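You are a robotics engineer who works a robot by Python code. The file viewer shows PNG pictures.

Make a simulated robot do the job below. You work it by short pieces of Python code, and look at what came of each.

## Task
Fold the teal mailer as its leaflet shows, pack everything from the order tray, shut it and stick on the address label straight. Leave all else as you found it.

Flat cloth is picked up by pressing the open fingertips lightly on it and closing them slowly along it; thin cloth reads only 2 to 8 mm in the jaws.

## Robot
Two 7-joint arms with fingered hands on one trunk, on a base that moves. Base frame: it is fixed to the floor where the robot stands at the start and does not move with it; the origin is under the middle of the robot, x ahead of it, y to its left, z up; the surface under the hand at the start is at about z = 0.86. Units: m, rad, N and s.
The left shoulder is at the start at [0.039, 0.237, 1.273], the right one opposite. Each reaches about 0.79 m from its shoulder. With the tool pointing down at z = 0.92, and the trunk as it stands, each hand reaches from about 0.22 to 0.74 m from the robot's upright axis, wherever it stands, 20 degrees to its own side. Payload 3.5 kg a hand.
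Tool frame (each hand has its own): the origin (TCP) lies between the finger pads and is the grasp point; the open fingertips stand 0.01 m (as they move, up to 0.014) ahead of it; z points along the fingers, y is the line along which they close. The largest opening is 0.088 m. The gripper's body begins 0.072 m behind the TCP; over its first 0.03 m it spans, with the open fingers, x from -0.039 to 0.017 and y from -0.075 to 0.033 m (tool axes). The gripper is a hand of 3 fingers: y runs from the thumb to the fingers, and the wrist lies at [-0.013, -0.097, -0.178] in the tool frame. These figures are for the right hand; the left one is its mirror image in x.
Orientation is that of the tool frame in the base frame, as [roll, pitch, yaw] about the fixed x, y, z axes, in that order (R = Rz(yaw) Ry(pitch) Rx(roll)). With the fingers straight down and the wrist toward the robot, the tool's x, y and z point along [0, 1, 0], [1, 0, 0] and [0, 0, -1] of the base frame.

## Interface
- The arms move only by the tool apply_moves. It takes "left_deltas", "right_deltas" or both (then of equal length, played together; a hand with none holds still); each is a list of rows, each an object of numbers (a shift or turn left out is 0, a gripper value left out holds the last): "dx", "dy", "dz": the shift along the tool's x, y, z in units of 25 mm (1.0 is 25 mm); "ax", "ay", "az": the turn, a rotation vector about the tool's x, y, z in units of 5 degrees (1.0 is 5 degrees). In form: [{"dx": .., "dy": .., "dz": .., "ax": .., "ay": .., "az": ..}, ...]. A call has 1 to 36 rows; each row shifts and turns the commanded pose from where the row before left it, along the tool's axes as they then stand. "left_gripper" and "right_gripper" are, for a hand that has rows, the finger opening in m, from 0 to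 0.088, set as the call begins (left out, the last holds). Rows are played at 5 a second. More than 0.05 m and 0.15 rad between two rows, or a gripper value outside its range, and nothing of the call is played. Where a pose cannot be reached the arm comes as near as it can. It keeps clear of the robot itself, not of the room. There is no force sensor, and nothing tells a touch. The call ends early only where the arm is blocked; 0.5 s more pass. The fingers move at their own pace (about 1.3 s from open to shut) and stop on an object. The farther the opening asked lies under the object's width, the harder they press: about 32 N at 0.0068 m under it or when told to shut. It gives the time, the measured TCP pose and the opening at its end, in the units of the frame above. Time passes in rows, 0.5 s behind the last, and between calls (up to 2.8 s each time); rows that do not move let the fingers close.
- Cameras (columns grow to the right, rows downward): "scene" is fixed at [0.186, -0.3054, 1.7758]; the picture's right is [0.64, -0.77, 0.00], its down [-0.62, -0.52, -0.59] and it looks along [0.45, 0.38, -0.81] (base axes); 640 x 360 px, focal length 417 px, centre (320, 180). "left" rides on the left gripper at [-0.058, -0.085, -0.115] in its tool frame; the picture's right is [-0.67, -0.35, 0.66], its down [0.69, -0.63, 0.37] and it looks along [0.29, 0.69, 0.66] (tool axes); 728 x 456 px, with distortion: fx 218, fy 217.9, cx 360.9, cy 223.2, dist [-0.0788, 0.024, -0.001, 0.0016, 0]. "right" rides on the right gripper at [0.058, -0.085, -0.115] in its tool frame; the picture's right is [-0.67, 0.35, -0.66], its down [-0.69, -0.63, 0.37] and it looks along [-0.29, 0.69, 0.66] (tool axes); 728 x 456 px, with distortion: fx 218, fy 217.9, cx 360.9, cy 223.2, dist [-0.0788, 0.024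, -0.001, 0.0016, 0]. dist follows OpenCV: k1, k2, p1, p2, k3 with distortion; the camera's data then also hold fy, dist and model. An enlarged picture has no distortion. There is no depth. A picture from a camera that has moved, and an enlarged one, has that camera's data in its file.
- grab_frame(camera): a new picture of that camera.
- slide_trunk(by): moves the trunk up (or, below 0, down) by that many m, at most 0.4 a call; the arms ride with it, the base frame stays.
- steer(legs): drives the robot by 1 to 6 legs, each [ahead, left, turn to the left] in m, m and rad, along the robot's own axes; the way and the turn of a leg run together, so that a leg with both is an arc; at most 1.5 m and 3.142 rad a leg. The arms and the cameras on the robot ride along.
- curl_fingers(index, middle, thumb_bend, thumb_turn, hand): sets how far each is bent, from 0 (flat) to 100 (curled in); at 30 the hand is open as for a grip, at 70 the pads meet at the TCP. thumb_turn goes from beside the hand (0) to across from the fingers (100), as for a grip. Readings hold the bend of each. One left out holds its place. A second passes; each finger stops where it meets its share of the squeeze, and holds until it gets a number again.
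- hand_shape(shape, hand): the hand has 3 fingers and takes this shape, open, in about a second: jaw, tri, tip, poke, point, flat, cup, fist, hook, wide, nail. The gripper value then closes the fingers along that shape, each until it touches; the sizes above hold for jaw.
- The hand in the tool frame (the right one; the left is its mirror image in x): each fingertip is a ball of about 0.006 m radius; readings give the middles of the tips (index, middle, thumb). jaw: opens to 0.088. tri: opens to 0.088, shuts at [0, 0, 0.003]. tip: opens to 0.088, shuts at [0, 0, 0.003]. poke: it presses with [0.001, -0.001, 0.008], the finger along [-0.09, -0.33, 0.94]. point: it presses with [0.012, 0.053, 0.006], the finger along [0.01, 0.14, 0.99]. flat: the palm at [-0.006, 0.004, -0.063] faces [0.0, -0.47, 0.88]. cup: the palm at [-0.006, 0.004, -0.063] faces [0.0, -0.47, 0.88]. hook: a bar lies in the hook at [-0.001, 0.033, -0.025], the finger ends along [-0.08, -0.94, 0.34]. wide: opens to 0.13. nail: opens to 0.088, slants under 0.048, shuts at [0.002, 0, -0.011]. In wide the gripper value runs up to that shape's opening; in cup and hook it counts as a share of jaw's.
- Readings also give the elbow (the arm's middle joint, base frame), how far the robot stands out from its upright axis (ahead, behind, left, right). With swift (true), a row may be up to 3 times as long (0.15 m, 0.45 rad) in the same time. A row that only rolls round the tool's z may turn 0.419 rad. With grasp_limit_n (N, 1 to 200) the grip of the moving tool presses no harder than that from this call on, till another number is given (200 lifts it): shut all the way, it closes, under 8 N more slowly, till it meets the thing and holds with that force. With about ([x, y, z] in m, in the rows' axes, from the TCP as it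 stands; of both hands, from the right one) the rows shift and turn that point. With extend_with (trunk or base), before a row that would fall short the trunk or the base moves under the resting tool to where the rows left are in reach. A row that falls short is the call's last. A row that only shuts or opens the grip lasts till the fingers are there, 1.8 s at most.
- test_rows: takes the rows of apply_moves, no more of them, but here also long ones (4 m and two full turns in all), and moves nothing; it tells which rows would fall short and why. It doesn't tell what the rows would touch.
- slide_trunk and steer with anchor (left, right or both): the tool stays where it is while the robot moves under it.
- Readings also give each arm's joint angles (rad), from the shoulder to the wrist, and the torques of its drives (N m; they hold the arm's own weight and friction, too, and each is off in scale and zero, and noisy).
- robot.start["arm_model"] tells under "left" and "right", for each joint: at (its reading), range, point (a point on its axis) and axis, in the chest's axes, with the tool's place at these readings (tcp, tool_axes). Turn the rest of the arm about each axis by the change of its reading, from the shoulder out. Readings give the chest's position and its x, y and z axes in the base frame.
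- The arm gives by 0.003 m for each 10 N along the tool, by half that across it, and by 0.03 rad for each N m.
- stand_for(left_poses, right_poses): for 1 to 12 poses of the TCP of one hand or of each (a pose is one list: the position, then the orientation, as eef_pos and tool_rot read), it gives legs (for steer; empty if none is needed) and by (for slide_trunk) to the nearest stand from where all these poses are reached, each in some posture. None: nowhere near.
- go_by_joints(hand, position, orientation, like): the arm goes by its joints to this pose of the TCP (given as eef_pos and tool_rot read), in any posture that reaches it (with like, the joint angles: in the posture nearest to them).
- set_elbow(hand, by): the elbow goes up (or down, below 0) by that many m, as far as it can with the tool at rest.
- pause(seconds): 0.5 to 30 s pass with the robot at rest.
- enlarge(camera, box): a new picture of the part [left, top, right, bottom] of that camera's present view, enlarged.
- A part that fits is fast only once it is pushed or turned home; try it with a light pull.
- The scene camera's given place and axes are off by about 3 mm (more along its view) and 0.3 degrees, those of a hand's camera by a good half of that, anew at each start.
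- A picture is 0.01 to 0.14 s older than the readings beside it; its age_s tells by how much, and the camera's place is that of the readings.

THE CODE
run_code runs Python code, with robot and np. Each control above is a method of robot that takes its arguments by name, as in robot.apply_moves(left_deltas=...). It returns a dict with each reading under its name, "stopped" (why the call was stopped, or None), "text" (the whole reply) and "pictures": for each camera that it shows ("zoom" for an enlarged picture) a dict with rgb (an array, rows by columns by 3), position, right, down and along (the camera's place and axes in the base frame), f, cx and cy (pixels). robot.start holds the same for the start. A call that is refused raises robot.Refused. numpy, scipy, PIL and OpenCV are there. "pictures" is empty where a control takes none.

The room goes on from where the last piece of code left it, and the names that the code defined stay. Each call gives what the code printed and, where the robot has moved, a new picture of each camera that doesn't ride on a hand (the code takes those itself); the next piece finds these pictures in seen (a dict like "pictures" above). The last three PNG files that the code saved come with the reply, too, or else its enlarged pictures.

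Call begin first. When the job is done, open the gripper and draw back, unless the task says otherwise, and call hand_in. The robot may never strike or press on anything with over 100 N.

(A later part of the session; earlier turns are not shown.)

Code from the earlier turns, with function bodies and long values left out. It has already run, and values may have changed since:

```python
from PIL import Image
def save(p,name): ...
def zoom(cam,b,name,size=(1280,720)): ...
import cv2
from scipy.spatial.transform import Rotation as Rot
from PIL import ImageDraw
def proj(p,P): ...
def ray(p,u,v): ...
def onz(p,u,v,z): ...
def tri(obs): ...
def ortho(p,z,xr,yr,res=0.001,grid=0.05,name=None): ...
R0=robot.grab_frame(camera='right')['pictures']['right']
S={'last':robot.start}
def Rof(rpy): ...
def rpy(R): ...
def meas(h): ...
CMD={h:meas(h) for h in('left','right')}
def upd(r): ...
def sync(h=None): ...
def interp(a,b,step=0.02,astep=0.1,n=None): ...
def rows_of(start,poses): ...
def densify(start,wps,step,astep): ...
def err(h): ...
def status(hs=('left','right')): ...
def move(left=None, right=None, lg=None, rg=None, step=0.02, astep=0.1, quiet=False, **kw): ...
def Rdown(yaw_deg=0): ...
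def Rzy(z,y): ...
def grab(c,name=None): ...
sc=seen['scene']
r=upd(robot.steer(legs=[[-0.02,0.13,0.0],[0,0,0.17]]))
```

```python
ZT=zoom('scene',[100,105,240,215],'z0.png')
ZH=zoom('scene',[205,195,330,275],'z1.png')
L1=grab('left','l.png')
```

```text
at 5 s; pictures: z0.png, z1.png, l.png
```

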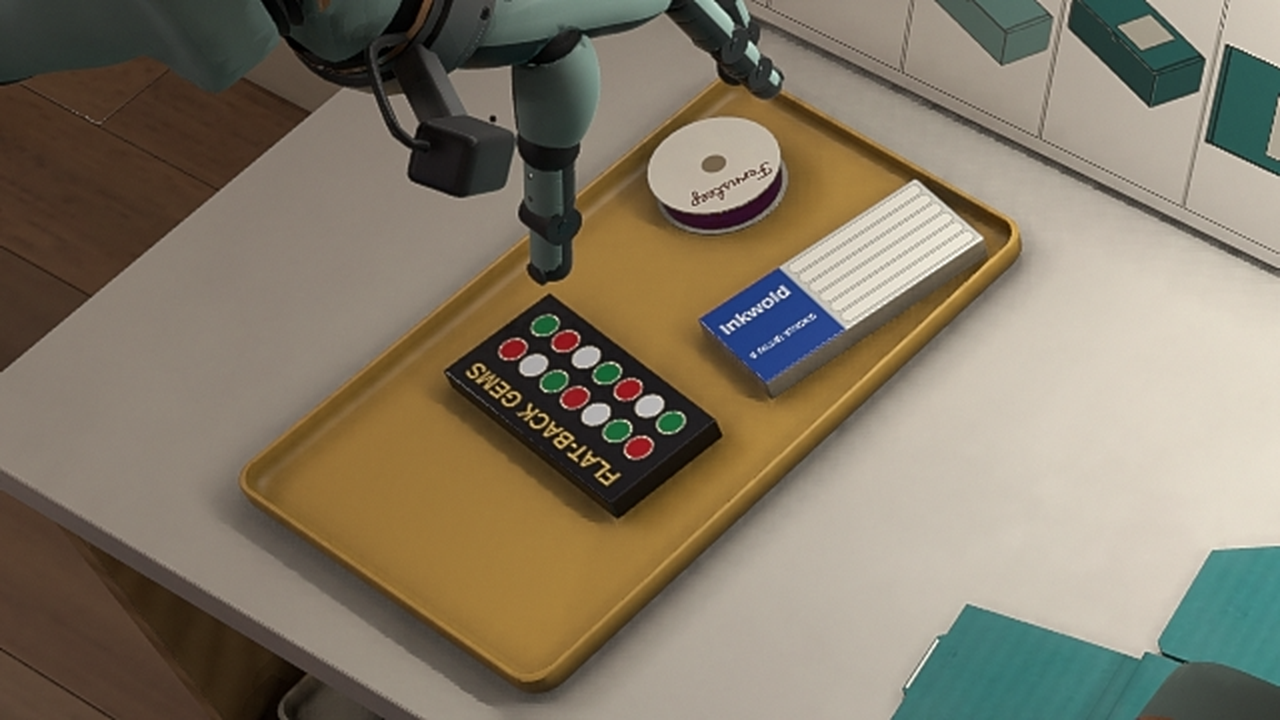

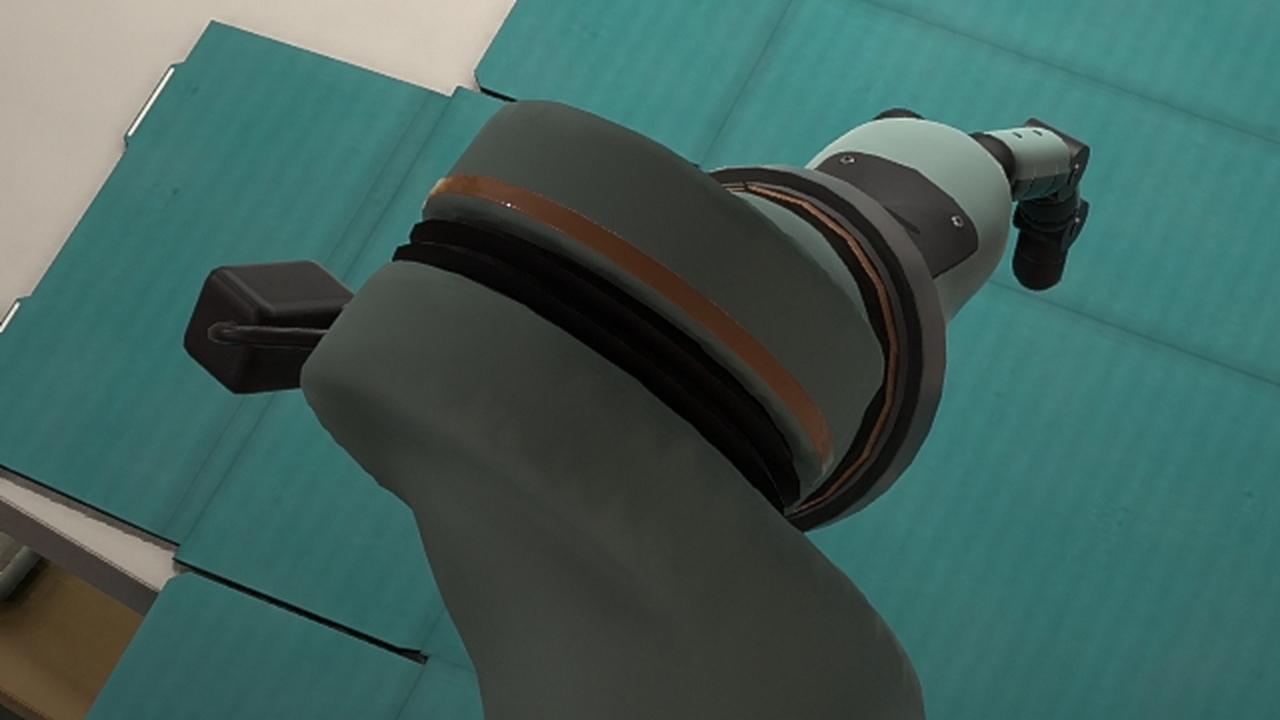

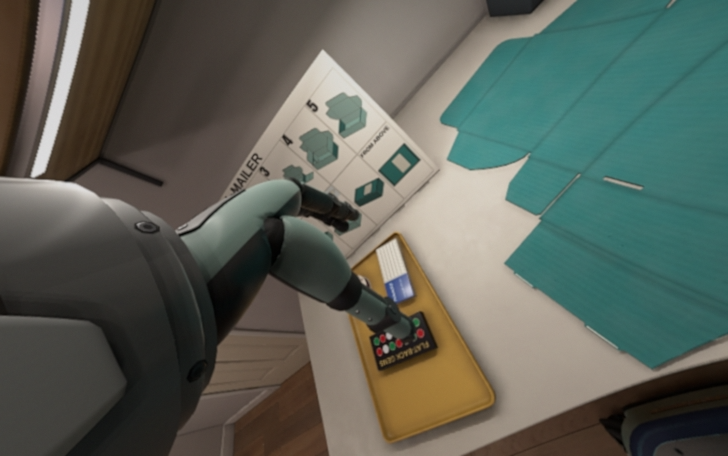

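```python
AM=robot.start['arm_model']
def chest(r=None):
    r=r or S['last']; return np.array(r['chest position']),np.array(r['chest axes']).T
def fk_local(h,q):
    m=AM[h]; T=np.eye(4); pts=[];axs=[]
    for i in range(7):
        a=np.array(m['axis'][i]);a=a/np.linalg.norm(a);p=np.array(m['point'][i])
        pts.append(T[:3,:3]@p+T[:3,3]);axs.append(T[:3,:3]@a)
        R=Rot.from_rotvec(a*(q[i]-m['at'][i])).as_matrix()
        M=np.eye(4);M[:3,:3]=R;M[:3,3]=p-R@p
        T=T@M
    return T[:3,:3]@np.array(m['tcp'])+T[:3,3],T[:3,:3]@np.array(m['tool_axes']).T,np.array(pts),np.array(axs)
def fk(h,q,ch=None):
    c,C=ch or chest(); p,R,pts,axs=fk_local(h,q)
    return c+C@p,C@R,c+pts@C.T,axs@C.T
for h in('left','right'):
    p,R,pts,axs=fk(h,S['last'][h+'_joint angles']); print(p,meas(h)[0],rpy(R),pts[3],S['last'][h+'_elbow'])
r=move(right=[([0.36,-0.27,1.10],Rdown(10))])
print(r['right_elbow'],r['stands out'])
```

```text
[0.4577 0.3484 1.0974] [0.4599 0.3504 1.0943] [ 3.1408 -0.002   1.7426] [0.1931 0.5614 1.189 ] [0.1941, 0.5691, 1.1883]
[ 0.4406 -0.0307  1.0682] [ 0.4423 -0.0282  1.0666] [-3.1288 -0.0091  1.75  ] [ 0.228  -0.2484  1.0663] [0.226, -0.2446, 1.065]
right pos [ 0.3579 -0.2696  1.1041] err mm [-2.1  0.4  4.1] deg [-0.1  0.2 -0.1] w 0.0875 q [-0.1   0.83  0.77  2.29  1.91 -2.24  0.91] t 8.5
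[0.0704, -0.3371, 1.0765] [0.574, 0.255, 0.462, 0.55]
at 9 s; pictures: scene
```

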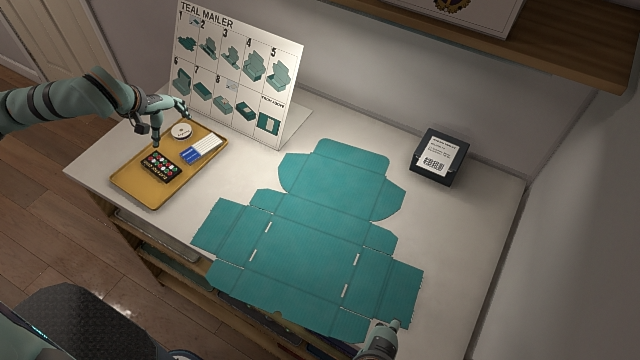

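```python
sync()
def tiles(boxes,cam='scene'):
    return [robot.enlarge(camera=cam,box=b)['pictures']['zoom'] for b in boxes]
def ortho_multi(ps,z,c,yaw,ur,vr,res,grid=0.02,name=None):
    a=np.radians(yaw);eu=np.array([np.cos(a),np.sin(a),0]);ev=np.array([-np.sin(a),np.cos(a),0])
    us=np.arange(ur[1],ur[0],-res);vs=np.arange(vr[1],vr[0],-res)
    U,V=np.meshgrid(us,vs,indexing='ij')
    P=np.array([c[0],c[1],z])+U[...,None]*eu+V[...,None]*ev
    out=np.zeros(U.shape+(3,),np.uint8);best=np.zeros(U.shape)
    for p in ps:
        uv=proj(p,P).astype(np.float32);H,W=p['rgb'].shape[:2]
        m=np.minimum(np.minimum(uv[...,0],W-1-uv[...,0]),np.minimum(uv[...,1],H-1-uv[...,1]))
        m=np.where((P-p['position'])@p['along']>0.01,m,-1)
        im=cv2.remap(p['rgb'],uv[...,0],uv[...,1],cv2.INTER_CUBIC)
        k=m>best;out[k]=im[k];best[k]=m[k]
    im=Image.fromarray(out);d=ImageDraw.Draw(im,'RGBA')
    if grid:
        for x in np.arange(np.ceil(ur[0]/grid)*grid,ur[1],grid):
            r=(ur[1]-x)/res; d.line([(0,r),(im.size[0],r)],fill=(255,255,0,45)); d.text((2,r),f'{x*1000:.0f}',fill=(255,0,0,255))
        for y in np.arange(np.ceil(vr[0]/grid)*grid,vr[1],grid):
            cc=(vr[1]-y)/res; d.line([(cc,0),(cc,im.size[1])],fill=(255,255,0,45)); d.text((cc+2,2),f'{y*1000:.0f}',fill=(255,0,0,255))
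    if name: im.save(name)
    return im
B=[[x,y,x+128,y+72] for y in (132,186,240,288) for x in (185,300)]
TL=tiles(B)
ortho_multi(TL,0.865,(0.497,0.003),18,(-0.18,0.40),(-0.30,0.30),0.0005,grid=0.05,name='o1.png')
```

```text
at 9 s; pictures: o1.png
```

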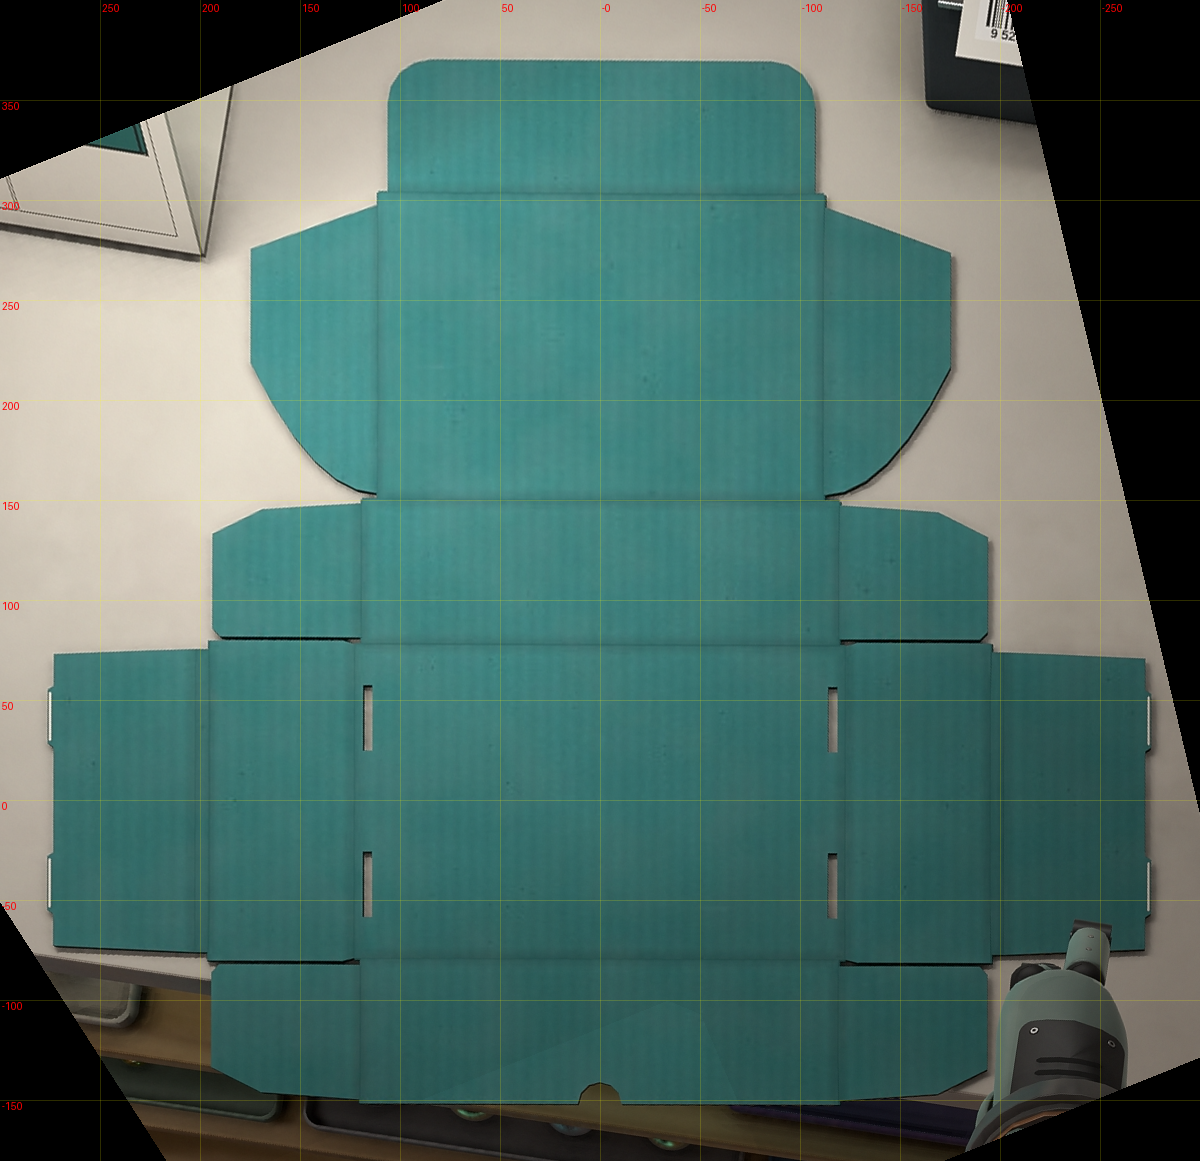

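```python
SC=seen['scene']
def test(h,wps,step=0.05,astep=0.15):
    P=densify(CMD[h],wps,1.0,1.5)
    r=robot.test_rows(**{h+'_deltas':rows_of(CMD[h],P)})
    return r['text']
p=np.array([0.47,-0.03,1.15]);x=SC['position']-p;x/=np.linalg.norm(x)
z=np.array([0.6,0.75,0.3]);z-=x*(z@x);z/=np.linalg.norm(z);y=np.cross(z,x)
Rside=np.stack([x,y,z],1);print(Rside, p+Rside@np.array([-0.013,-0.097,-0.178]))
print(test('right',[([0.45,-0.1,1.12],Rdown(10)),(p,Rside)]))
```

```text
[[-0.3836  0.7661  0.5158]
 [-0.372  -0.6394  0.6729]
 [ 0.8453  0.0663  0.5302]] [ 0.3089 -0.0829  1.0382]
every row is in reach
right fingertips at the last pose, as now bent (base frame): [[0.507, -0.061, 1.157], [0.513, -0.056, 1.146], [0.432, 0.003, 1.145]]
at 9 s; pictures: scene
```

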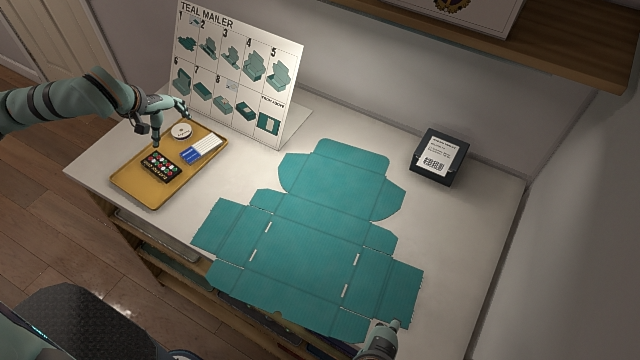

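```python
r=move(right=[([0.45,-0.1,1.12],Rdown(10)),(p,Rside)])
print(r['right_elbow'])
def plane_view(pic,o,eh,ev,hr,vr,res,grid=0.01,marks=()):
    hs=np.arange(hr[0],hr[1],res);vs=np.arange(vr[1],vr[0],-res)
    V,H=np.meshgrid(vs,hs,indexing='ij')
    P=o+H[...,None]*eh+V[...,None]*ev
    uv=proj(pic,P).astype(np.float32)
    im=Image.fromarray(cv2.remap(pic['rgb'],uv[...,0],uv[...,1],cv2.INTER_CUBIC));d=ImageDraw.Draw(im,'RGBA')
    if grid:
        for a in np.arange(np.ceil(hr[0]/grid)*grid,hr[1],grid):
            c=(a-hr[0])/res;d.line([(c,0),(c,im.size[1])],fill=(255,255,0,50));d.text((c+1,1),f'{a*1000:.0f}',fill=(255,60,60,255))
        for a in np.arange(np.ceil(vr[0]/grid)*grid,vr[1],grid):
            c=(vr[1]-a)/res;d.line([(0,c),(im.size[0],c)],fill=(255,255,0,50));d.text((1,c),f'{a*1000:.0f}',fill=(255,60,60,255))
    for m in marks:
        c=((m[0]-hr[0])/res,(vr[1]-m[1])/res);rr=0.006/res;d.ellipse([c[0]-rr,c[1]-rr,c[0]+rr,c[1]+rr],outline=(255,0,255,255))
    return im
def zoom_at(cam,P,half,pic=None):
    pic=pic or (SC if cam=='scene' else grab(cam))
    u,v=proj(pic,P);H,W=pic['rgb'].shape[:2]
    hw=half*W/H
    b=[int(max(0,u-hw)),int(max(0,v-half)),int(min(W,u+hw)),int(min(H,v+half))]
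    return robot.enlarge(camera=cam,box=b)['pictures']['zoom']
def handview(label):
    p,R=meas('right')
    z=zoom_at('scene',p+R@np.array([0,0,-0.05]),62)
    tips=np.array(S['last']['right_fingertips'])
    im=plane_view(z,p,R[:,1],-R[:,2],(-0.11,0.10),(-0.03,0.15),0.00035,grid=0.02,marks=[(t[1],-t[2]) for t in tips])
    ImageDraw.Draw(im).text((250,15),label,fill=(255,255,255))
    print(label,tips.tolist(),S['last']['right_bend'],S['last']['right_width'])
    return im
def sheet(ims,name,cols=2):
    w,h=ims[0].size;o=Image.new('RGB',(w*cols,h*((len(ims)+cols-1)//cols)))
    for i,m in enumerate(ims):o.paste(m,((i%cols)*w,(i//cols)*h))
    o.save(name)
def grip(h,w,n=1,**kw):
    return upd(robot.apply_moves(**{h+'_deltas':[{'dx':0}]*n,h+'_gripper':w},**kw))
def shape(h,s): return upd(robot.hand_shape(shape=s,hand=h))
ims=[handview('jaw open')]
grip('right',0.0);ims.append(handview('jaw shut'))
shape('right','nail');grip('right',0.03);ims.append(handview('nail 30'))
grip('right',0.0);ims.append(handview('nail 0'))
sheet(ims,'h1.png')
ims=[]
for s in('point','poke','flat','hook'):
    shape('right',s);ims.append(handview(s))
sheet(ims,'h2.png')
```

```text
right pos [ 0.4716 -0.0302  1.148 ] err mm [ 1.6 -0.2 -2. ] deg [-0.2 -0.1 -0.1] w 0.0877 q [-0.07  0.35 -0.16  2.06  1.18  0.37  0.74] t 16.3
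[0.0544, -0.2014, 0.9762]
jaw open [[0.0046, 0.049, 0.0026], [-0.0092, 0.0498, 0.0029], [0.0005, -0.0497, 0.0013]] [30.0, 30.0, 30.0, 97.0] 0.0877
jaw shut [[0.0053, 0.0017, 0.0028], [-0.0084, 0.0007, 0.0036], [-0.0014, -0.0033, 0.0015]] [71.0, 72.0, 70.0, 100.0] 0.0001
nail 30 [[0.0027, 0.0193, -0.01], [-0.0071, -0.0025, -0.039], [0.0012, -0.0193, -0.0113]] [68.0, 93.0, 49.0, 100.0] 0.0278
nail 0 [[0.0041, 0.0035, -0.0102], [-0.0083, -0.0029, -0.0401], [0.0024, -0.0057, -0.0109]] [76.0, 93.0, 55.0, 100.0] 0.0001
point [[0.0122, 0.0551, -0.0014], [-0.0085, -0.0068, -0.0432], [0.0169, 0.0287, -0.0229]] [26.0, 96.0, 100.0, 69.0] 0.0001
poke [[0.0008, 0.0038, 0.0038], [-0.0076, -0.0022, -0.035], [0.0104, 0.0014, -0.0326]] [67.0, 90.0, 100.0, 92.0] 0.0001
flat [[0.0075, 0.0772, -0.0181], [-0.0094, 0.0852, -0.0135], [0.0367, 0.0457, -0.0388]] [4.0, 3.0, 34.0, 14.0] 0.0807
hook [[0.0071, 0.0295, -0.0116], [-0.0084, 0.0313, -0.0079], [0.0394, 0.0418, -0.0359]] [55.0, 51.0, 76.0, 15.0] 0.0402
at 30 s; pictures: scene, h1.png, h2.png
```

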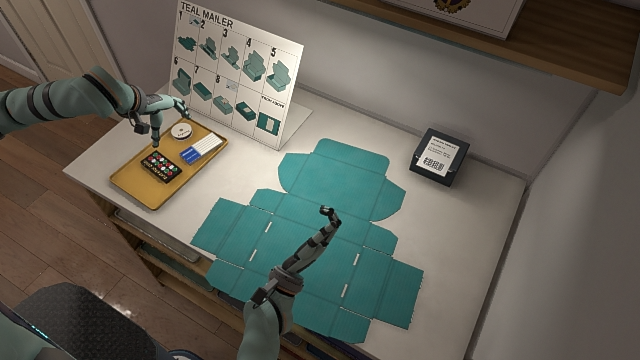

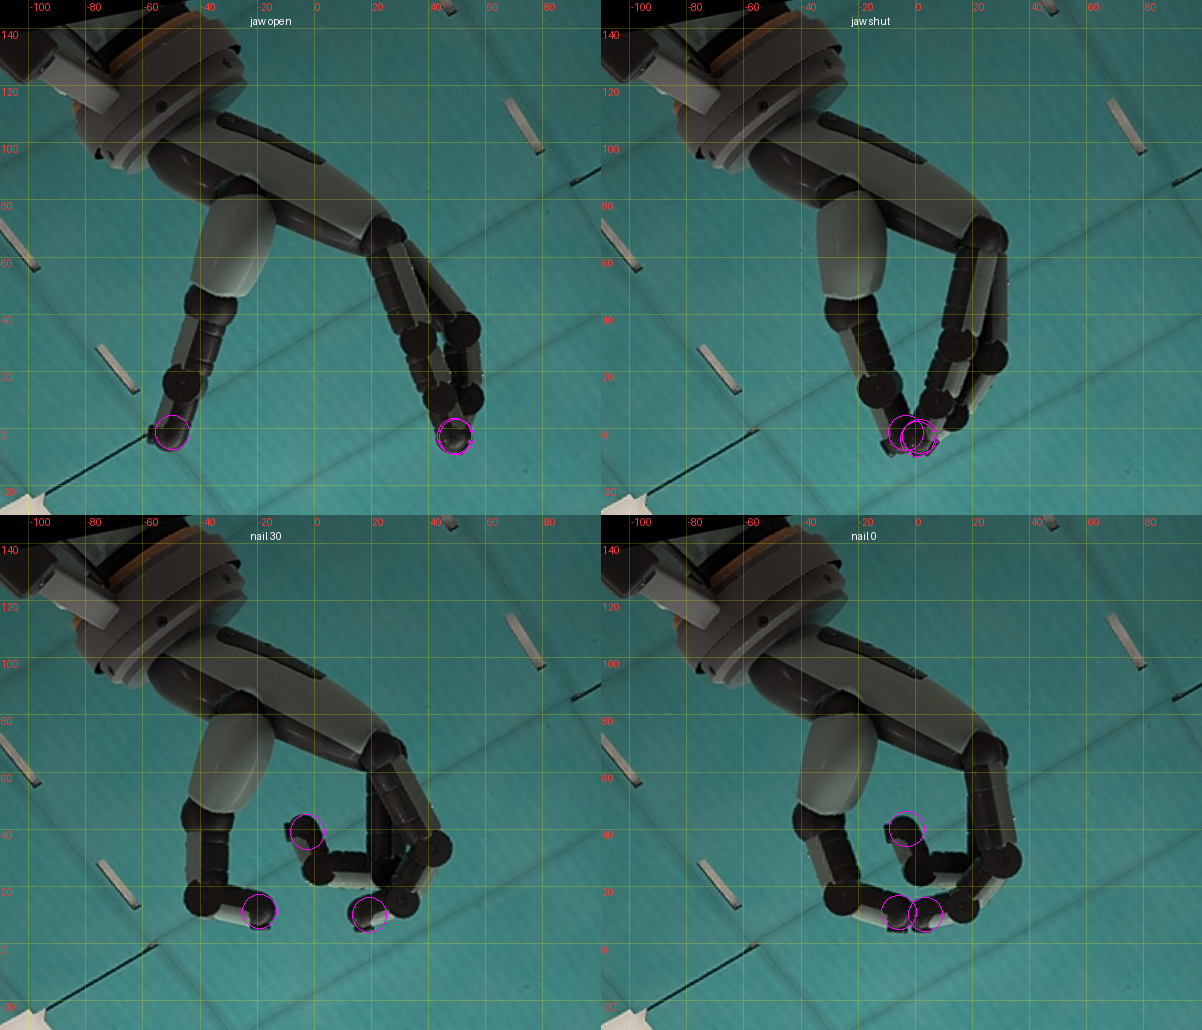

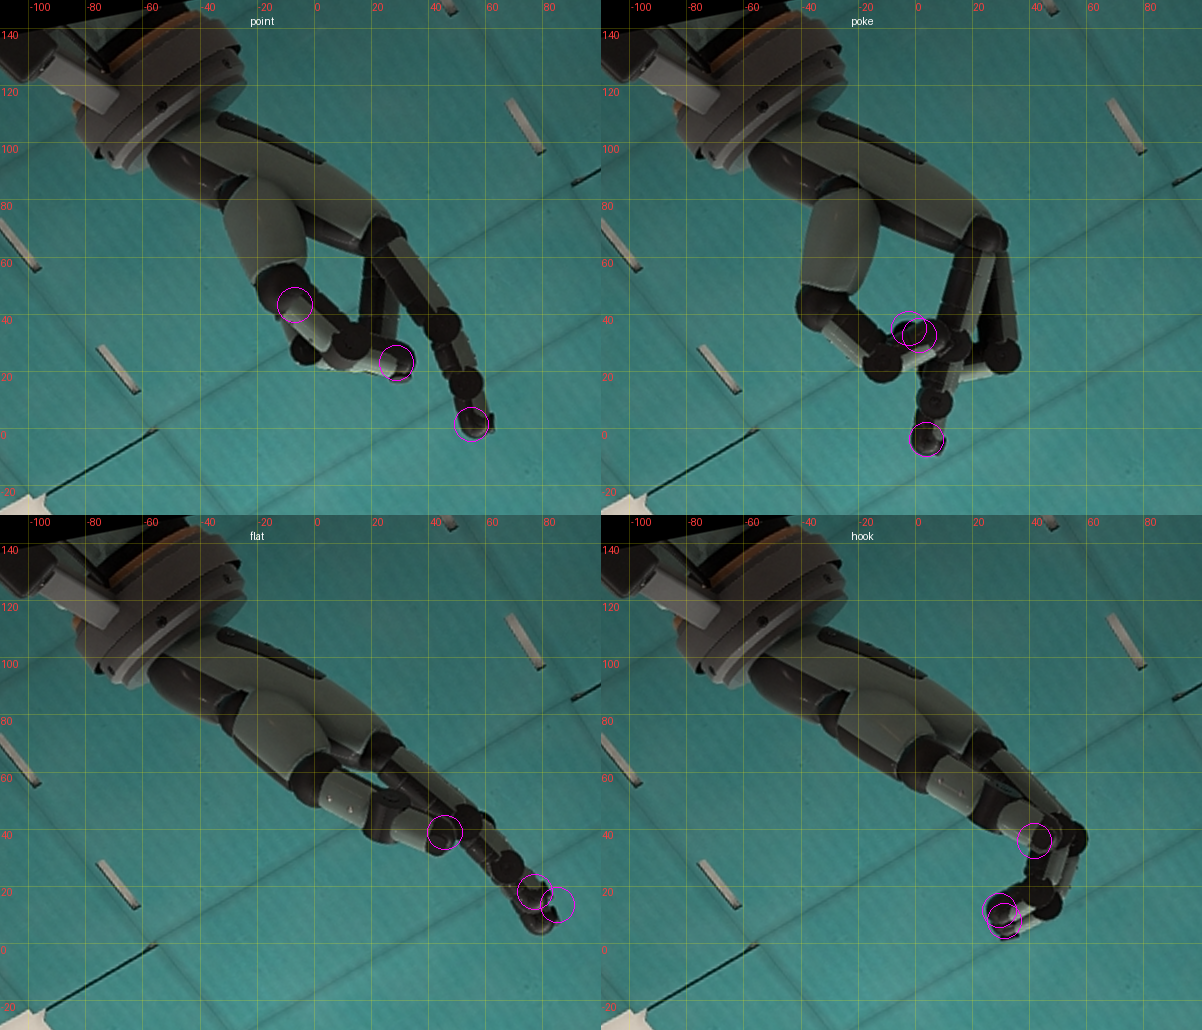

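```python
shape('right','jaw')
sync('right')
r=move(right=[([0.45,-0.1,1.12],Rdown(10)),([0.36,-0.08,1.05],Rdown(25))])
print(r['right_elbow'],r['stands out'])
R2=grab('right','r.png')
z=zoom('scene',[0,230,230,360],'z0.png')
```

```text
right pos [ 0.3605 -0.0806  1.0503] err mm [ 0.5 -0.6  0.3] deg [-0.1 -0.1  0.2] w 0.0863 q [ 0.09  1.22 -0.08  2.52  1.39 -1.58  1.16] t 36.9
[0.1336, -0.3705, 1.161] [0.575, 0.255, 0.463, 0.597]
at 37 s; pictures: scene, r.png, z0.png
```

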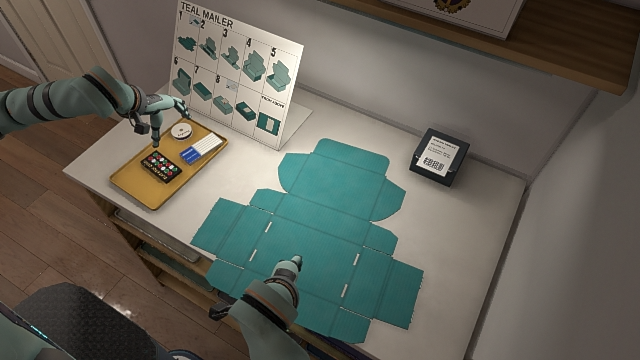

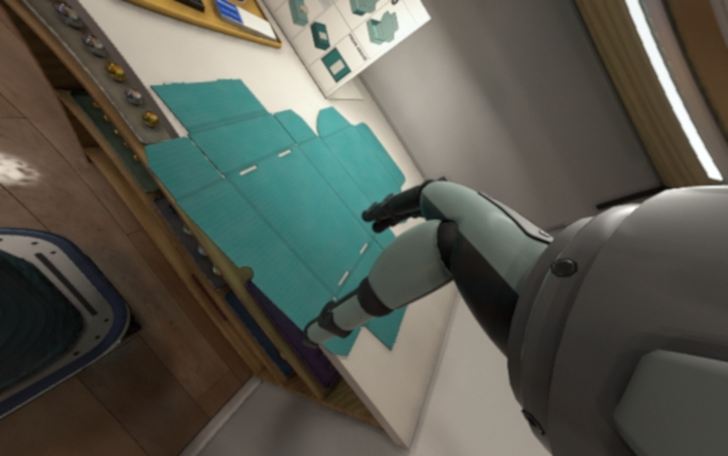

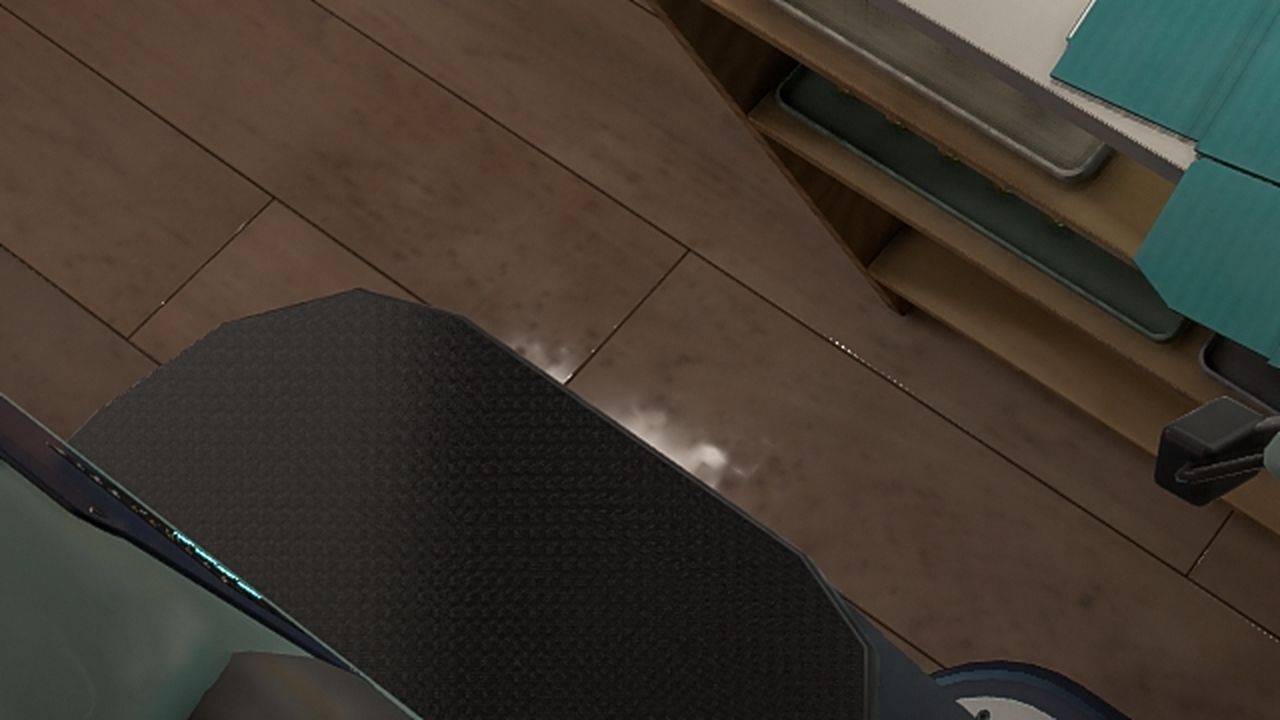

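```python
m_=np.array([np.cos(np.radians(10.1)),np.sin(np.radians(10.1)),0]);n_=np.array([-m_[1],m_[0],0])
for nm,(u,v,zz) in dict(baseF=(100,270,0.2),baseF2=(128,318,0.2),baseF3=(128,318,0.1),foot=(260,378,0),wall=(185,452,0),tFR=(405,447,0.865)).items():
    X=onz(R2,u,v,zz);print(nm,X,X@m_,X@n_)
for zz in(0.4,0.6,0.7):
    X=onz(z,640,432,zz);print('platform',X,X@m_,X@n_)
X=onz(z,905,312,0);print('foot',X,X@m_,X@n_)
# close view tiles from right hand
ZR=tiles([[200,130,320,205],[300,240,400,310],[230,170,400,300]],cam='right')
a=ortho_multi(ZR+[R2],0.865,(0.497,0.003),18,(-0.16,0.16),(-0.2,0.2),0.0004,grid=0.02,name='o1.png')
b=ortho_multi(TL,0.865,(0.497,0.003),18,(-0.16,0.16),(-0.2,0.2),0.0004,grid=0.02,name='o2.png')
```

```text
baseF [0.2075 0.1899 0.2   ] 0.23762233190525225 0.1505721209781386
baseF2 [0.2183 0.0242 0.2   ] 0.21914842529095963 -0.014487587461236828
baseF3 [0.214  0.0333 0.1   ] 0.2165593744118854 -0.00477185246357585
foot [ 0.4938 -0.4416  0.    ] 0.4087505126030439 -0.5213414403238156
wall [ 0.2033 -0.4686  0.    ] 0.11794183278368392 -0.49697578471995113
tFR [ 0.4491 -0.4038  0.865 ] 0.371311887448594 -0.4763178862000387
platform [0.1953 0.0505 0.4   ] 0.20111282795252833 0.015475212537176593
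platform [ 0.1939 -0.0012  0.6   ] 0.19071128199733484 -0.03522411799843596
platform [ 0.1933 -0.0271  0.7   ] 0.18551050901973812 -0.060573783266242236
foot [ 0.5609 -0.0274  0.    ] 0.5474437851538813 -0.12538265175952232
at 37 s; pictures: o1.png, o2.png
```

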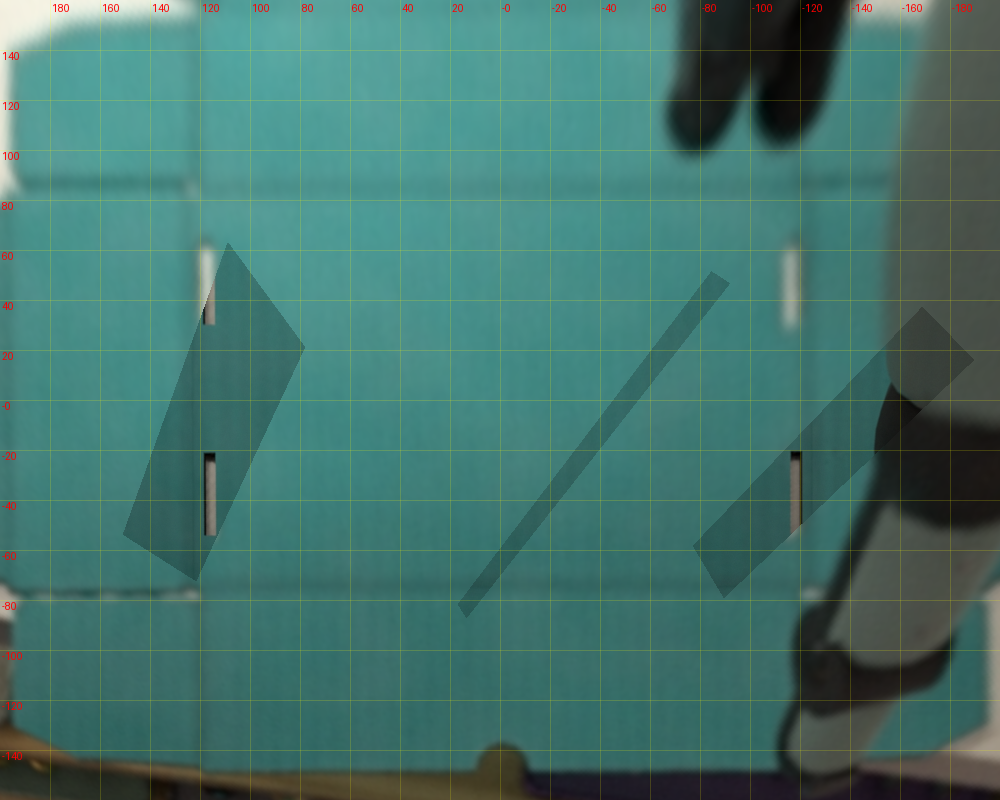

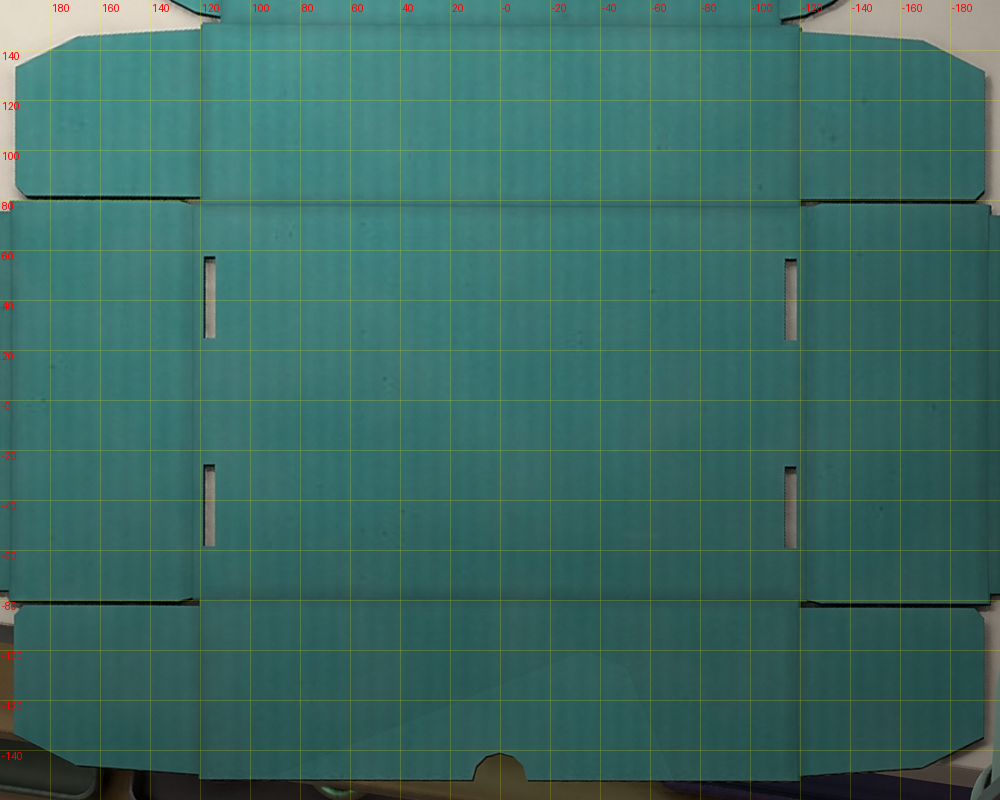

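```python
def up2(p):
    q=dict(p);q['rgb']=np.array(Image.fromarray(p['rgb']).resize((p['rgb'].shape[1]*2,p['rgb'].shape[0]*2),Image.LANCZOS))
    q['f']=p['f']*2;q['cx']=p['cx']*2+0.5;q['cy']=p['cy']*2+0.5
    if 'fy' in p:q['fy']=p['fy']*2
    return q
def zoom(cam,b,name=None):
    p=up2(robot.enlarge(camera=cam,box=b)['pictures']['zoom'])
    if name: save(p,name)
    return p
LO={h:np.array(AM[h]['range'])[:,0] for h in AM};HI={h:np.array(AM[h]['range'])[:,1] for h in AM}
def ik(h,p,R,q0,ch=None,it=60,center=0.05):
    q=np.array(q0,float);mid=(LO[h]+HI[h])/2;half=(HI[h]-LO[h])/2
    for k in range(it):
        P,Q,pts,axs=fk(h,q,ch)
        e=np.r_[p-P,0.3*Rot.from_matrix(R@Q.T).as_rotvec()]
        J=np.vstack([np.cross(axs,P-pts).T,0.3*axs.T])
        Ji=J.T@np.linalg.inv(J@J.T+1e-4*np.eye(6))
        g=-((q-mid)/half)**5*center*4
        dq=Ji@e+(np.eye(7)-Ji@J)@g*(k<it-10)
        dq*=min(1,0.4/max(1e-9,np.abs(dq).max()))
        q=np.clip(q+dq,LO[h],HI[h])
    P,Q,pts,axs=fk(h,q,ch)
    return q,np.linalg.norm(p-P),np.linalg.norm(Rot.from_matrix(R@Q.T).as_rotvec()),np.min(np.minimum(q-LO[h],HI[h]-q)),pts
def chk(h,p,R,q0=None,ch=None):
    q,ep,er,mg,pts=ik(h,np.array(p,float),R,S['last'][h+'_joint angles'] if q0 is None else q0,ch)
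    print(h,'q',np.round(q,2),'err',round(ep,4),round(er,3),'margin',round(mg,2),'elbow',np.round(pts[3],3));return q
def wallgap():
    return np.array(S['last']['right_elbow'])@n_+0.503-0.075
move(right=[([0.45,-0.12,1.08],Rdown(20))])
r=upd(robot.steer(legs=[[0.04,0.0,0.0],[0,0,-0.17]]));sync()
print(r['robot x, y, heading'],r['stands out'],wallgap());status()
c,C=chest();print('right shoulder n',(c+C@np.array([0.05,-0.24,0]))@n_)
```

```text
right pos [ 0.4483 -0.1184  1.08  ] err mm [-1.7  1.6  0. ] deg [ 0.3 -0.1  0.4] w 0.0863 q [ 0.29  1.25 -0.09  2.2   1.53 -1.57  1.02] t 39.3
[0.018, 0.1364, 0.007] [0.573, 0.253, 0.463, 0.597] 0.026913459008562082
left pos [0.527  0.2743 1.0962] err mm [0. 0. 0.] deg [0. 0. 0.] w 0.0874 q [ 1.05  0.8  -0.77  1.93  1.41 -1.98  1.73] t 41.1
right pos [ 0.4363 -0.1866  1.0806] err mm [0. 0. 0.] deg [0. 0. 0.] w 0.0863 q [ 0.29  1.25 -0.09  2.2   1.53 -1.57  1.02] t 41.1
right shoulder n -0.11102169533539492
at 41 s; pictures: scene
```

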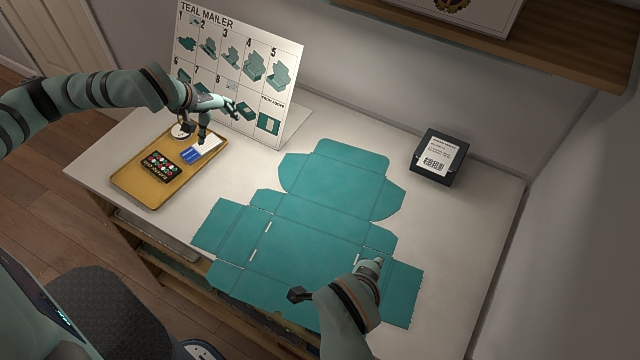

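```python
BX=dict(c=np.array([0.497+0.004*0.951,0.003+0.004*0.309]),yaw=17.8,z=0.865)
def bR():
    a=np.radians(BX['yaw']);return np.array([[np.cos(a),-np.sin(a),0],[np.sin(a),np.cos(a),0],[0,0,1]])
def W(u,v,w): # mm in box frame -> base
    return np.array([BX['c'][0],BX['c'][1],BX['z']])+bR()@np.array([u,v,w])/1000
def toB(P): return (np.asarray(P)-np.array([BX['c'][0],BX['c'][1],BX['z']]))@bR()*1000
def RB(yaw,pitch=0,roll=0):
    # tool down, y at azimuth yaw (box frame); pitch>0 swings fingers forward (toward tool +y); roll about tool y
    return Rdown(BX['yaw']+yaw)@Rot.from_euler('x',-pitch,degrees=True).as_matrix()@Rot.from_euler('y',roll,degrees=True).as_matrix()
def tips(h):
    p,R=meas(h);return p+np.array(S['last'][h+'_fingertips'])@R.T
print(RB(0,20)[:,2])
Rh=RB(50)
chk('right',W(30,-40,10),Rh)
print(test('right',[(W(30,-40,120),Rh),(W(30,-40,10),Rh)]))
```

```text
[ 0.3256  0.1046 -0.9397]
right q [ 0.67  0.53 -0.52  1.22  1.6  -1.33 -0.49] err 0.0 0.0 margin 0.93 elbow [ 0.248 -0.219  1.07 ]
every row is in reach
right fingertips at the last pose, as now bent (base frame): [[0.558, 0.022, 0.871], [0.571, 0.017, 0.87], [0.524, -0.072, 0.873]]
at 41 s; pictures: scene
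```

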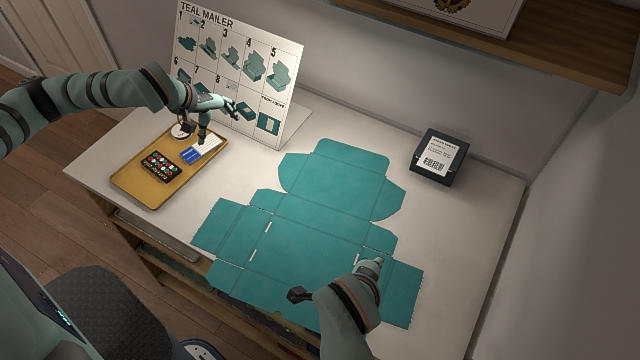

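```python
def fix(h,n=1):
    # re-aim: make measured equal to believed command (free air only)
    for _ in range(n):
        tgt=CMD[h];sync(h);move(**{h:[tgt]},quiet=True)
move(right=[(W(25,-40,100),Rh),(W(25,-40,25),Rh)]);fix('right');status(['right']);print(wallgap())
def descend(h,dirv,n,d=0.001,thr=1.3):
    e0=err(h)[0];t0=np.array(S['last'][h+'_fingertips'])
    for i in range(n):
        move(**{h:[(CMD[h][0]+np.array(dirv)*d,None)]},quiet=True)
        e=err(h)[0]-e0;t=np.array(S['last'][h+'_fingertips'])
        print(i,'cmd',np.round(CMD[h][0][2],4),'e',np.round(e,1),'tipz',tips(h)[:,2],'dt',np.round(np.abs(t-t0).max(1)*1000,1),np.round(S['last'][h+'_joint torques'],1)[:4])
        if -(e@np.array(dirv))>thr or np.abs(t-t0).max()>0.0015: break
descend('right',[0,0,-1],22)
```

```text
right pos [ 0.5367 -0.0278  0.8875] err mm [-0.1 -1.6 -2.5] deg [-0.2  0.2 -0. ] w 0.0863 q [ 0.65  0.57 -0.5   1.33  1.61 -1.38 -0.41] t 45.4
right pos [ 0.5377 -0.0254  0.8904] err mm [0.9 0.8 0.4] deg [-0.2  0.2 -0.1] w 0.0863 q [ 0.65  0.57 -0.5   1.33  1.61 -1.39 -0.4 ] t 45.9
0.15893106976948312
0 cmd 0.889 e [ 0.5 -0.5  1.2] tipz [0.8896 0.8875 0.889 ] dt [0. 0. 0.] [13.6  3.8  3.8  3.4]
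1 cmd 0.888 e [ 0.3 -1.1  1.5] tipz [0.8889 0.8868 0.8883] dt [0. 0. 0.] [13.8  4.1  3.7  3.3]
at 47 s; pictures: scene
```

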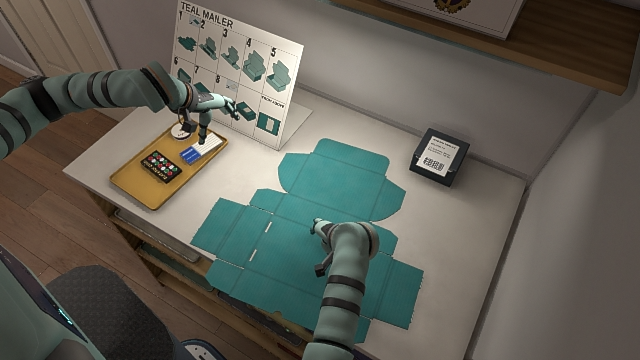

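```python
descend('right',[0,0,-1],20,thr=2.0)
```

```text
0 cmd 0.887 e [-0.6  0.3 -1.1] tipz [0.8868 0.8847 0.8862] dt [0. 0. 0.] [13.5  3.8  3.8  3.5]
1 cmd 0.886 e [-1.2  1.  -0.4] tipz [0.8865 0.8844 0.8859] dt [0. 0. 0.] [13.5  4.7  3.9  3.7]
2 cmd 0.885 e [ 1.4  1.1 -1. ] tipz [0.8849 0.8828 0.8843] dt [0. 0. 0.] [13.5  4.8  3.6  3.6]
3 cmd 0.884 e [ 0.5  1.  -0.4] tipz [0.8845 0.8824 0.8839] dt [0. 0. 0.] [13.5  3.8  3.5  3.6]
4 cmd 0.883 e [ 1.8  0.5 -1.3] tipz [0.8826 0.8805 0.882 ] dt [0. 0. 0.] [13.8  3.7  3.7  3.3]
5 cmd 0.882 e [ 1.8  0.5 -0.3] tipz [0.8826 0.8805 0.882 ] dt [0. 0. 0.] [13.8  4.2  3.6  3.7]
6 cmd 0.881 e [-0.5 -0.3  0.8] tipz [0.8828 0.8807 0.882 ] dt [0. 0. 0.] [13.7  4.   3.4  3.3]
7 cmd 0.88 e [ 1.8 -0.3  0.8] tipz [0.8817 0.8796 0.8811] dt [0. 0. 0.] [14.4  3.9  3.4  3.4]
8 cmd 0.879 e [ 0.2 -0.7  0.2] tipz [0.8801 0.878  0.8795] dt [0. 0. 0.] [13.5  3.6  3.6  3.8]
9 cmd 0.878 e [0.5 0.4 0.4] tipz [0.8793 0.8772 0.8787] dt [0. 0. 0.] [13.7  3.8  3.5  3.5]
10 cmd 0.877 e [0.6 1.  0.1] tipz [0.878  0.8759 0.8774] dt [0. 0. 0.] [14.3  3.6  3.3  3.4]
11 cmd 0.876 e [ 1.2  1.9 -0.5] tipz [0.8764 0.8743 0.8758] dt [0. 0. 0.] [13.3  4.6  3.3  3.7]
12 cmd 0.875 e [ 0.6  0.3 -1. ] tipz [0.8749 0.8728 0.8743] dt [0. 0. 0.] [13.5  3.6  3.5  3.5]
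13 cmd 0.874 e [ 1.6  0.1 -0.4] tipz [0.8745 0.8724 0.8739] dt [0. 0. 0.] [13.4  3.7  3.4  3.9]
14 cmd 0.873 e [ 1.6 -0.1 -0.7] tipz [0.8732 0.8711 0.8726] dt [0. 0. 0.] [13.7  3.6  3.7  3.6]
15 cmd 0.872 e [ 0.7 -1.1 -1.3] tipz [0.8717 0.8696 0.8709] dt [0. 0. 0.] [13.   3.6  3.2  3.3]
16 cmd 0.871 e [ 1.1 -0.9 -0.1] tipz [0.8721 0.87   0.8709] dt [0. 0. 0.] [13.   4.   3.1  2.7]
17 cmd 0.87 e [ 1.1 -0.8  0.7] tipz [0.8721 0.8699 0.8705] dt [0. 0. 0.] [12.1  4.7  3.1  2.7]
18 cmd 0.869 e [ 0.9 -1.1  1.5] tipz [0.8719 0.8697 0.8703] dt [0. 0. 0.] [12.5  4.3  2.8  2.6]
19 cmd 0.868 e [-0.4 -0.8  1.8] tipz [0.8712 0.8691 0.8696] dt [0. 0. 0.] [11.7  3.6  2.5  2. ]
at 57 s; pictures: scene
```

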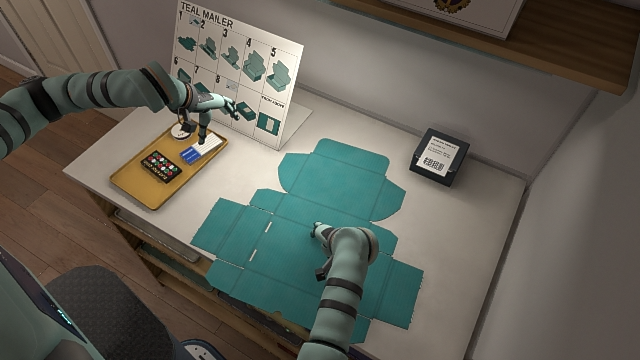

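```python
BX['z']=0.863   # mid-plane of the board
def force(h,tau0):
    q=S['last'][h+'_joint angles'];P,Q,pts,axs=fk(h,q)
    J=np.cross(axs,P-pts)   # 7x3
    w=np.array([1,1,1,1,2,2,2.])
    return -np.linalg.lstsq(J*w[:,None],(np.array(S['last'][h+'_joint torques'])-tau0)*w,rcond=None)[0]
tau0=np.array([13.6,3.8,3.5,3.55]+list(S['last']['right_joint torques'][4:]))
move(right=[(CMD['right'][0]+[0,0,-0.002],None)]);print(force('right',tau0),S['last']['right_joint torques'])
shape('left','nail');grip('left',0.048);print(S['last']['left_fingertips'],S['last']['left_width'])
def at(P,R,off): return (np.asarray(P)-R@np.asarray(off),R)
th=np.array(S['last']['left_fingertips'][2])
Rl=RB(-30,20)
chk('left',*at(W(-138,85,-15),Rl,th))
print(test('left',[at(W(-175,85,100),Rl,th),at(W(-175,85,-15),Rl,th),at(W(-138,85,-15),Rl,th),at(W(-90,85,55),RB(-30,10),th)]))
```

```text
right pos [ 0.5374 -0.0261  0.8717] err mm [0.6 0.1 5.7] deg [ 0.7 -0.5  0.1] w 0.086 q [ 0.63  0.52 -0.47  1.27  1.58 -1.36 -0.49] t 57.3
[ 0.1858 -1.1839  9.7581] [8.76, 3.09, 1.1, 0.91, -0.52, -0.52, -0.02]
[[0.0, 0.0284, -0.0098], [0.0073, -0.0027, -0.0387], [-0.0001, -0.0304, -0.011]] 0.048
left q [ 0.42  0.06 -1.24  1.61 -0.12 -1.52  1.71] err 0.0 0.0 margin 0.46 elbow [0.162 0.36  0.985]
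every row is in reach
left fingertips at the last pose, as now bent (base frame): [[0.447, 0.046, 0.928], [0.413, 0.061, 0.951], [0.39, 0.058, 0.918]]
at 61 s; pictures: scene
```

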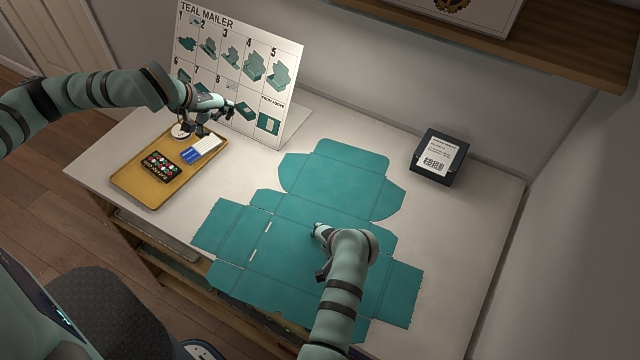

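```python
Rl=RB(-30,28)
move(left=[at(W(-178,85,110),Rl,th),at(W(-178,85,10),Rl,th)]);fix('left')
move(left=[at(W(-175,85,-12),Rl,th),at(W(-137,85,-12),Rl,th)],step=0.01)
print(toB(tips('left')),S['last']['left_elbow'])
grab('left','l.png');zoom('scene',[170,215,330,320],'z0.png');
```

```text
left pos [0.3385 0.0252 0.8783] err mm [1.9 1.1 0.7] deg [-0.1  0.2  0.2] w 0.048 q [ 0.87  0.07 -1.73  1.71  0.34 -2.06  2.48] t 65.4
left pos [0.3757 0.0366 0.8557] err mm [ 0.  -0.   0.1] deg [ 0.3 -0.2 -0.2] w 0.0483 q [ 0.96  0.1  -1.78  1.61  0.32 -1.89  2.5 ] t 68.0
[[ -91.6212   58.6784   14.7245]
 [-123.4431   85.6006   25.5995]
 [-137.9634   84.3262  -12.433 ]] [0.2831, 0.3445, 1.0739]
at 68 s; pictures: scene, l.png, z0.png
```

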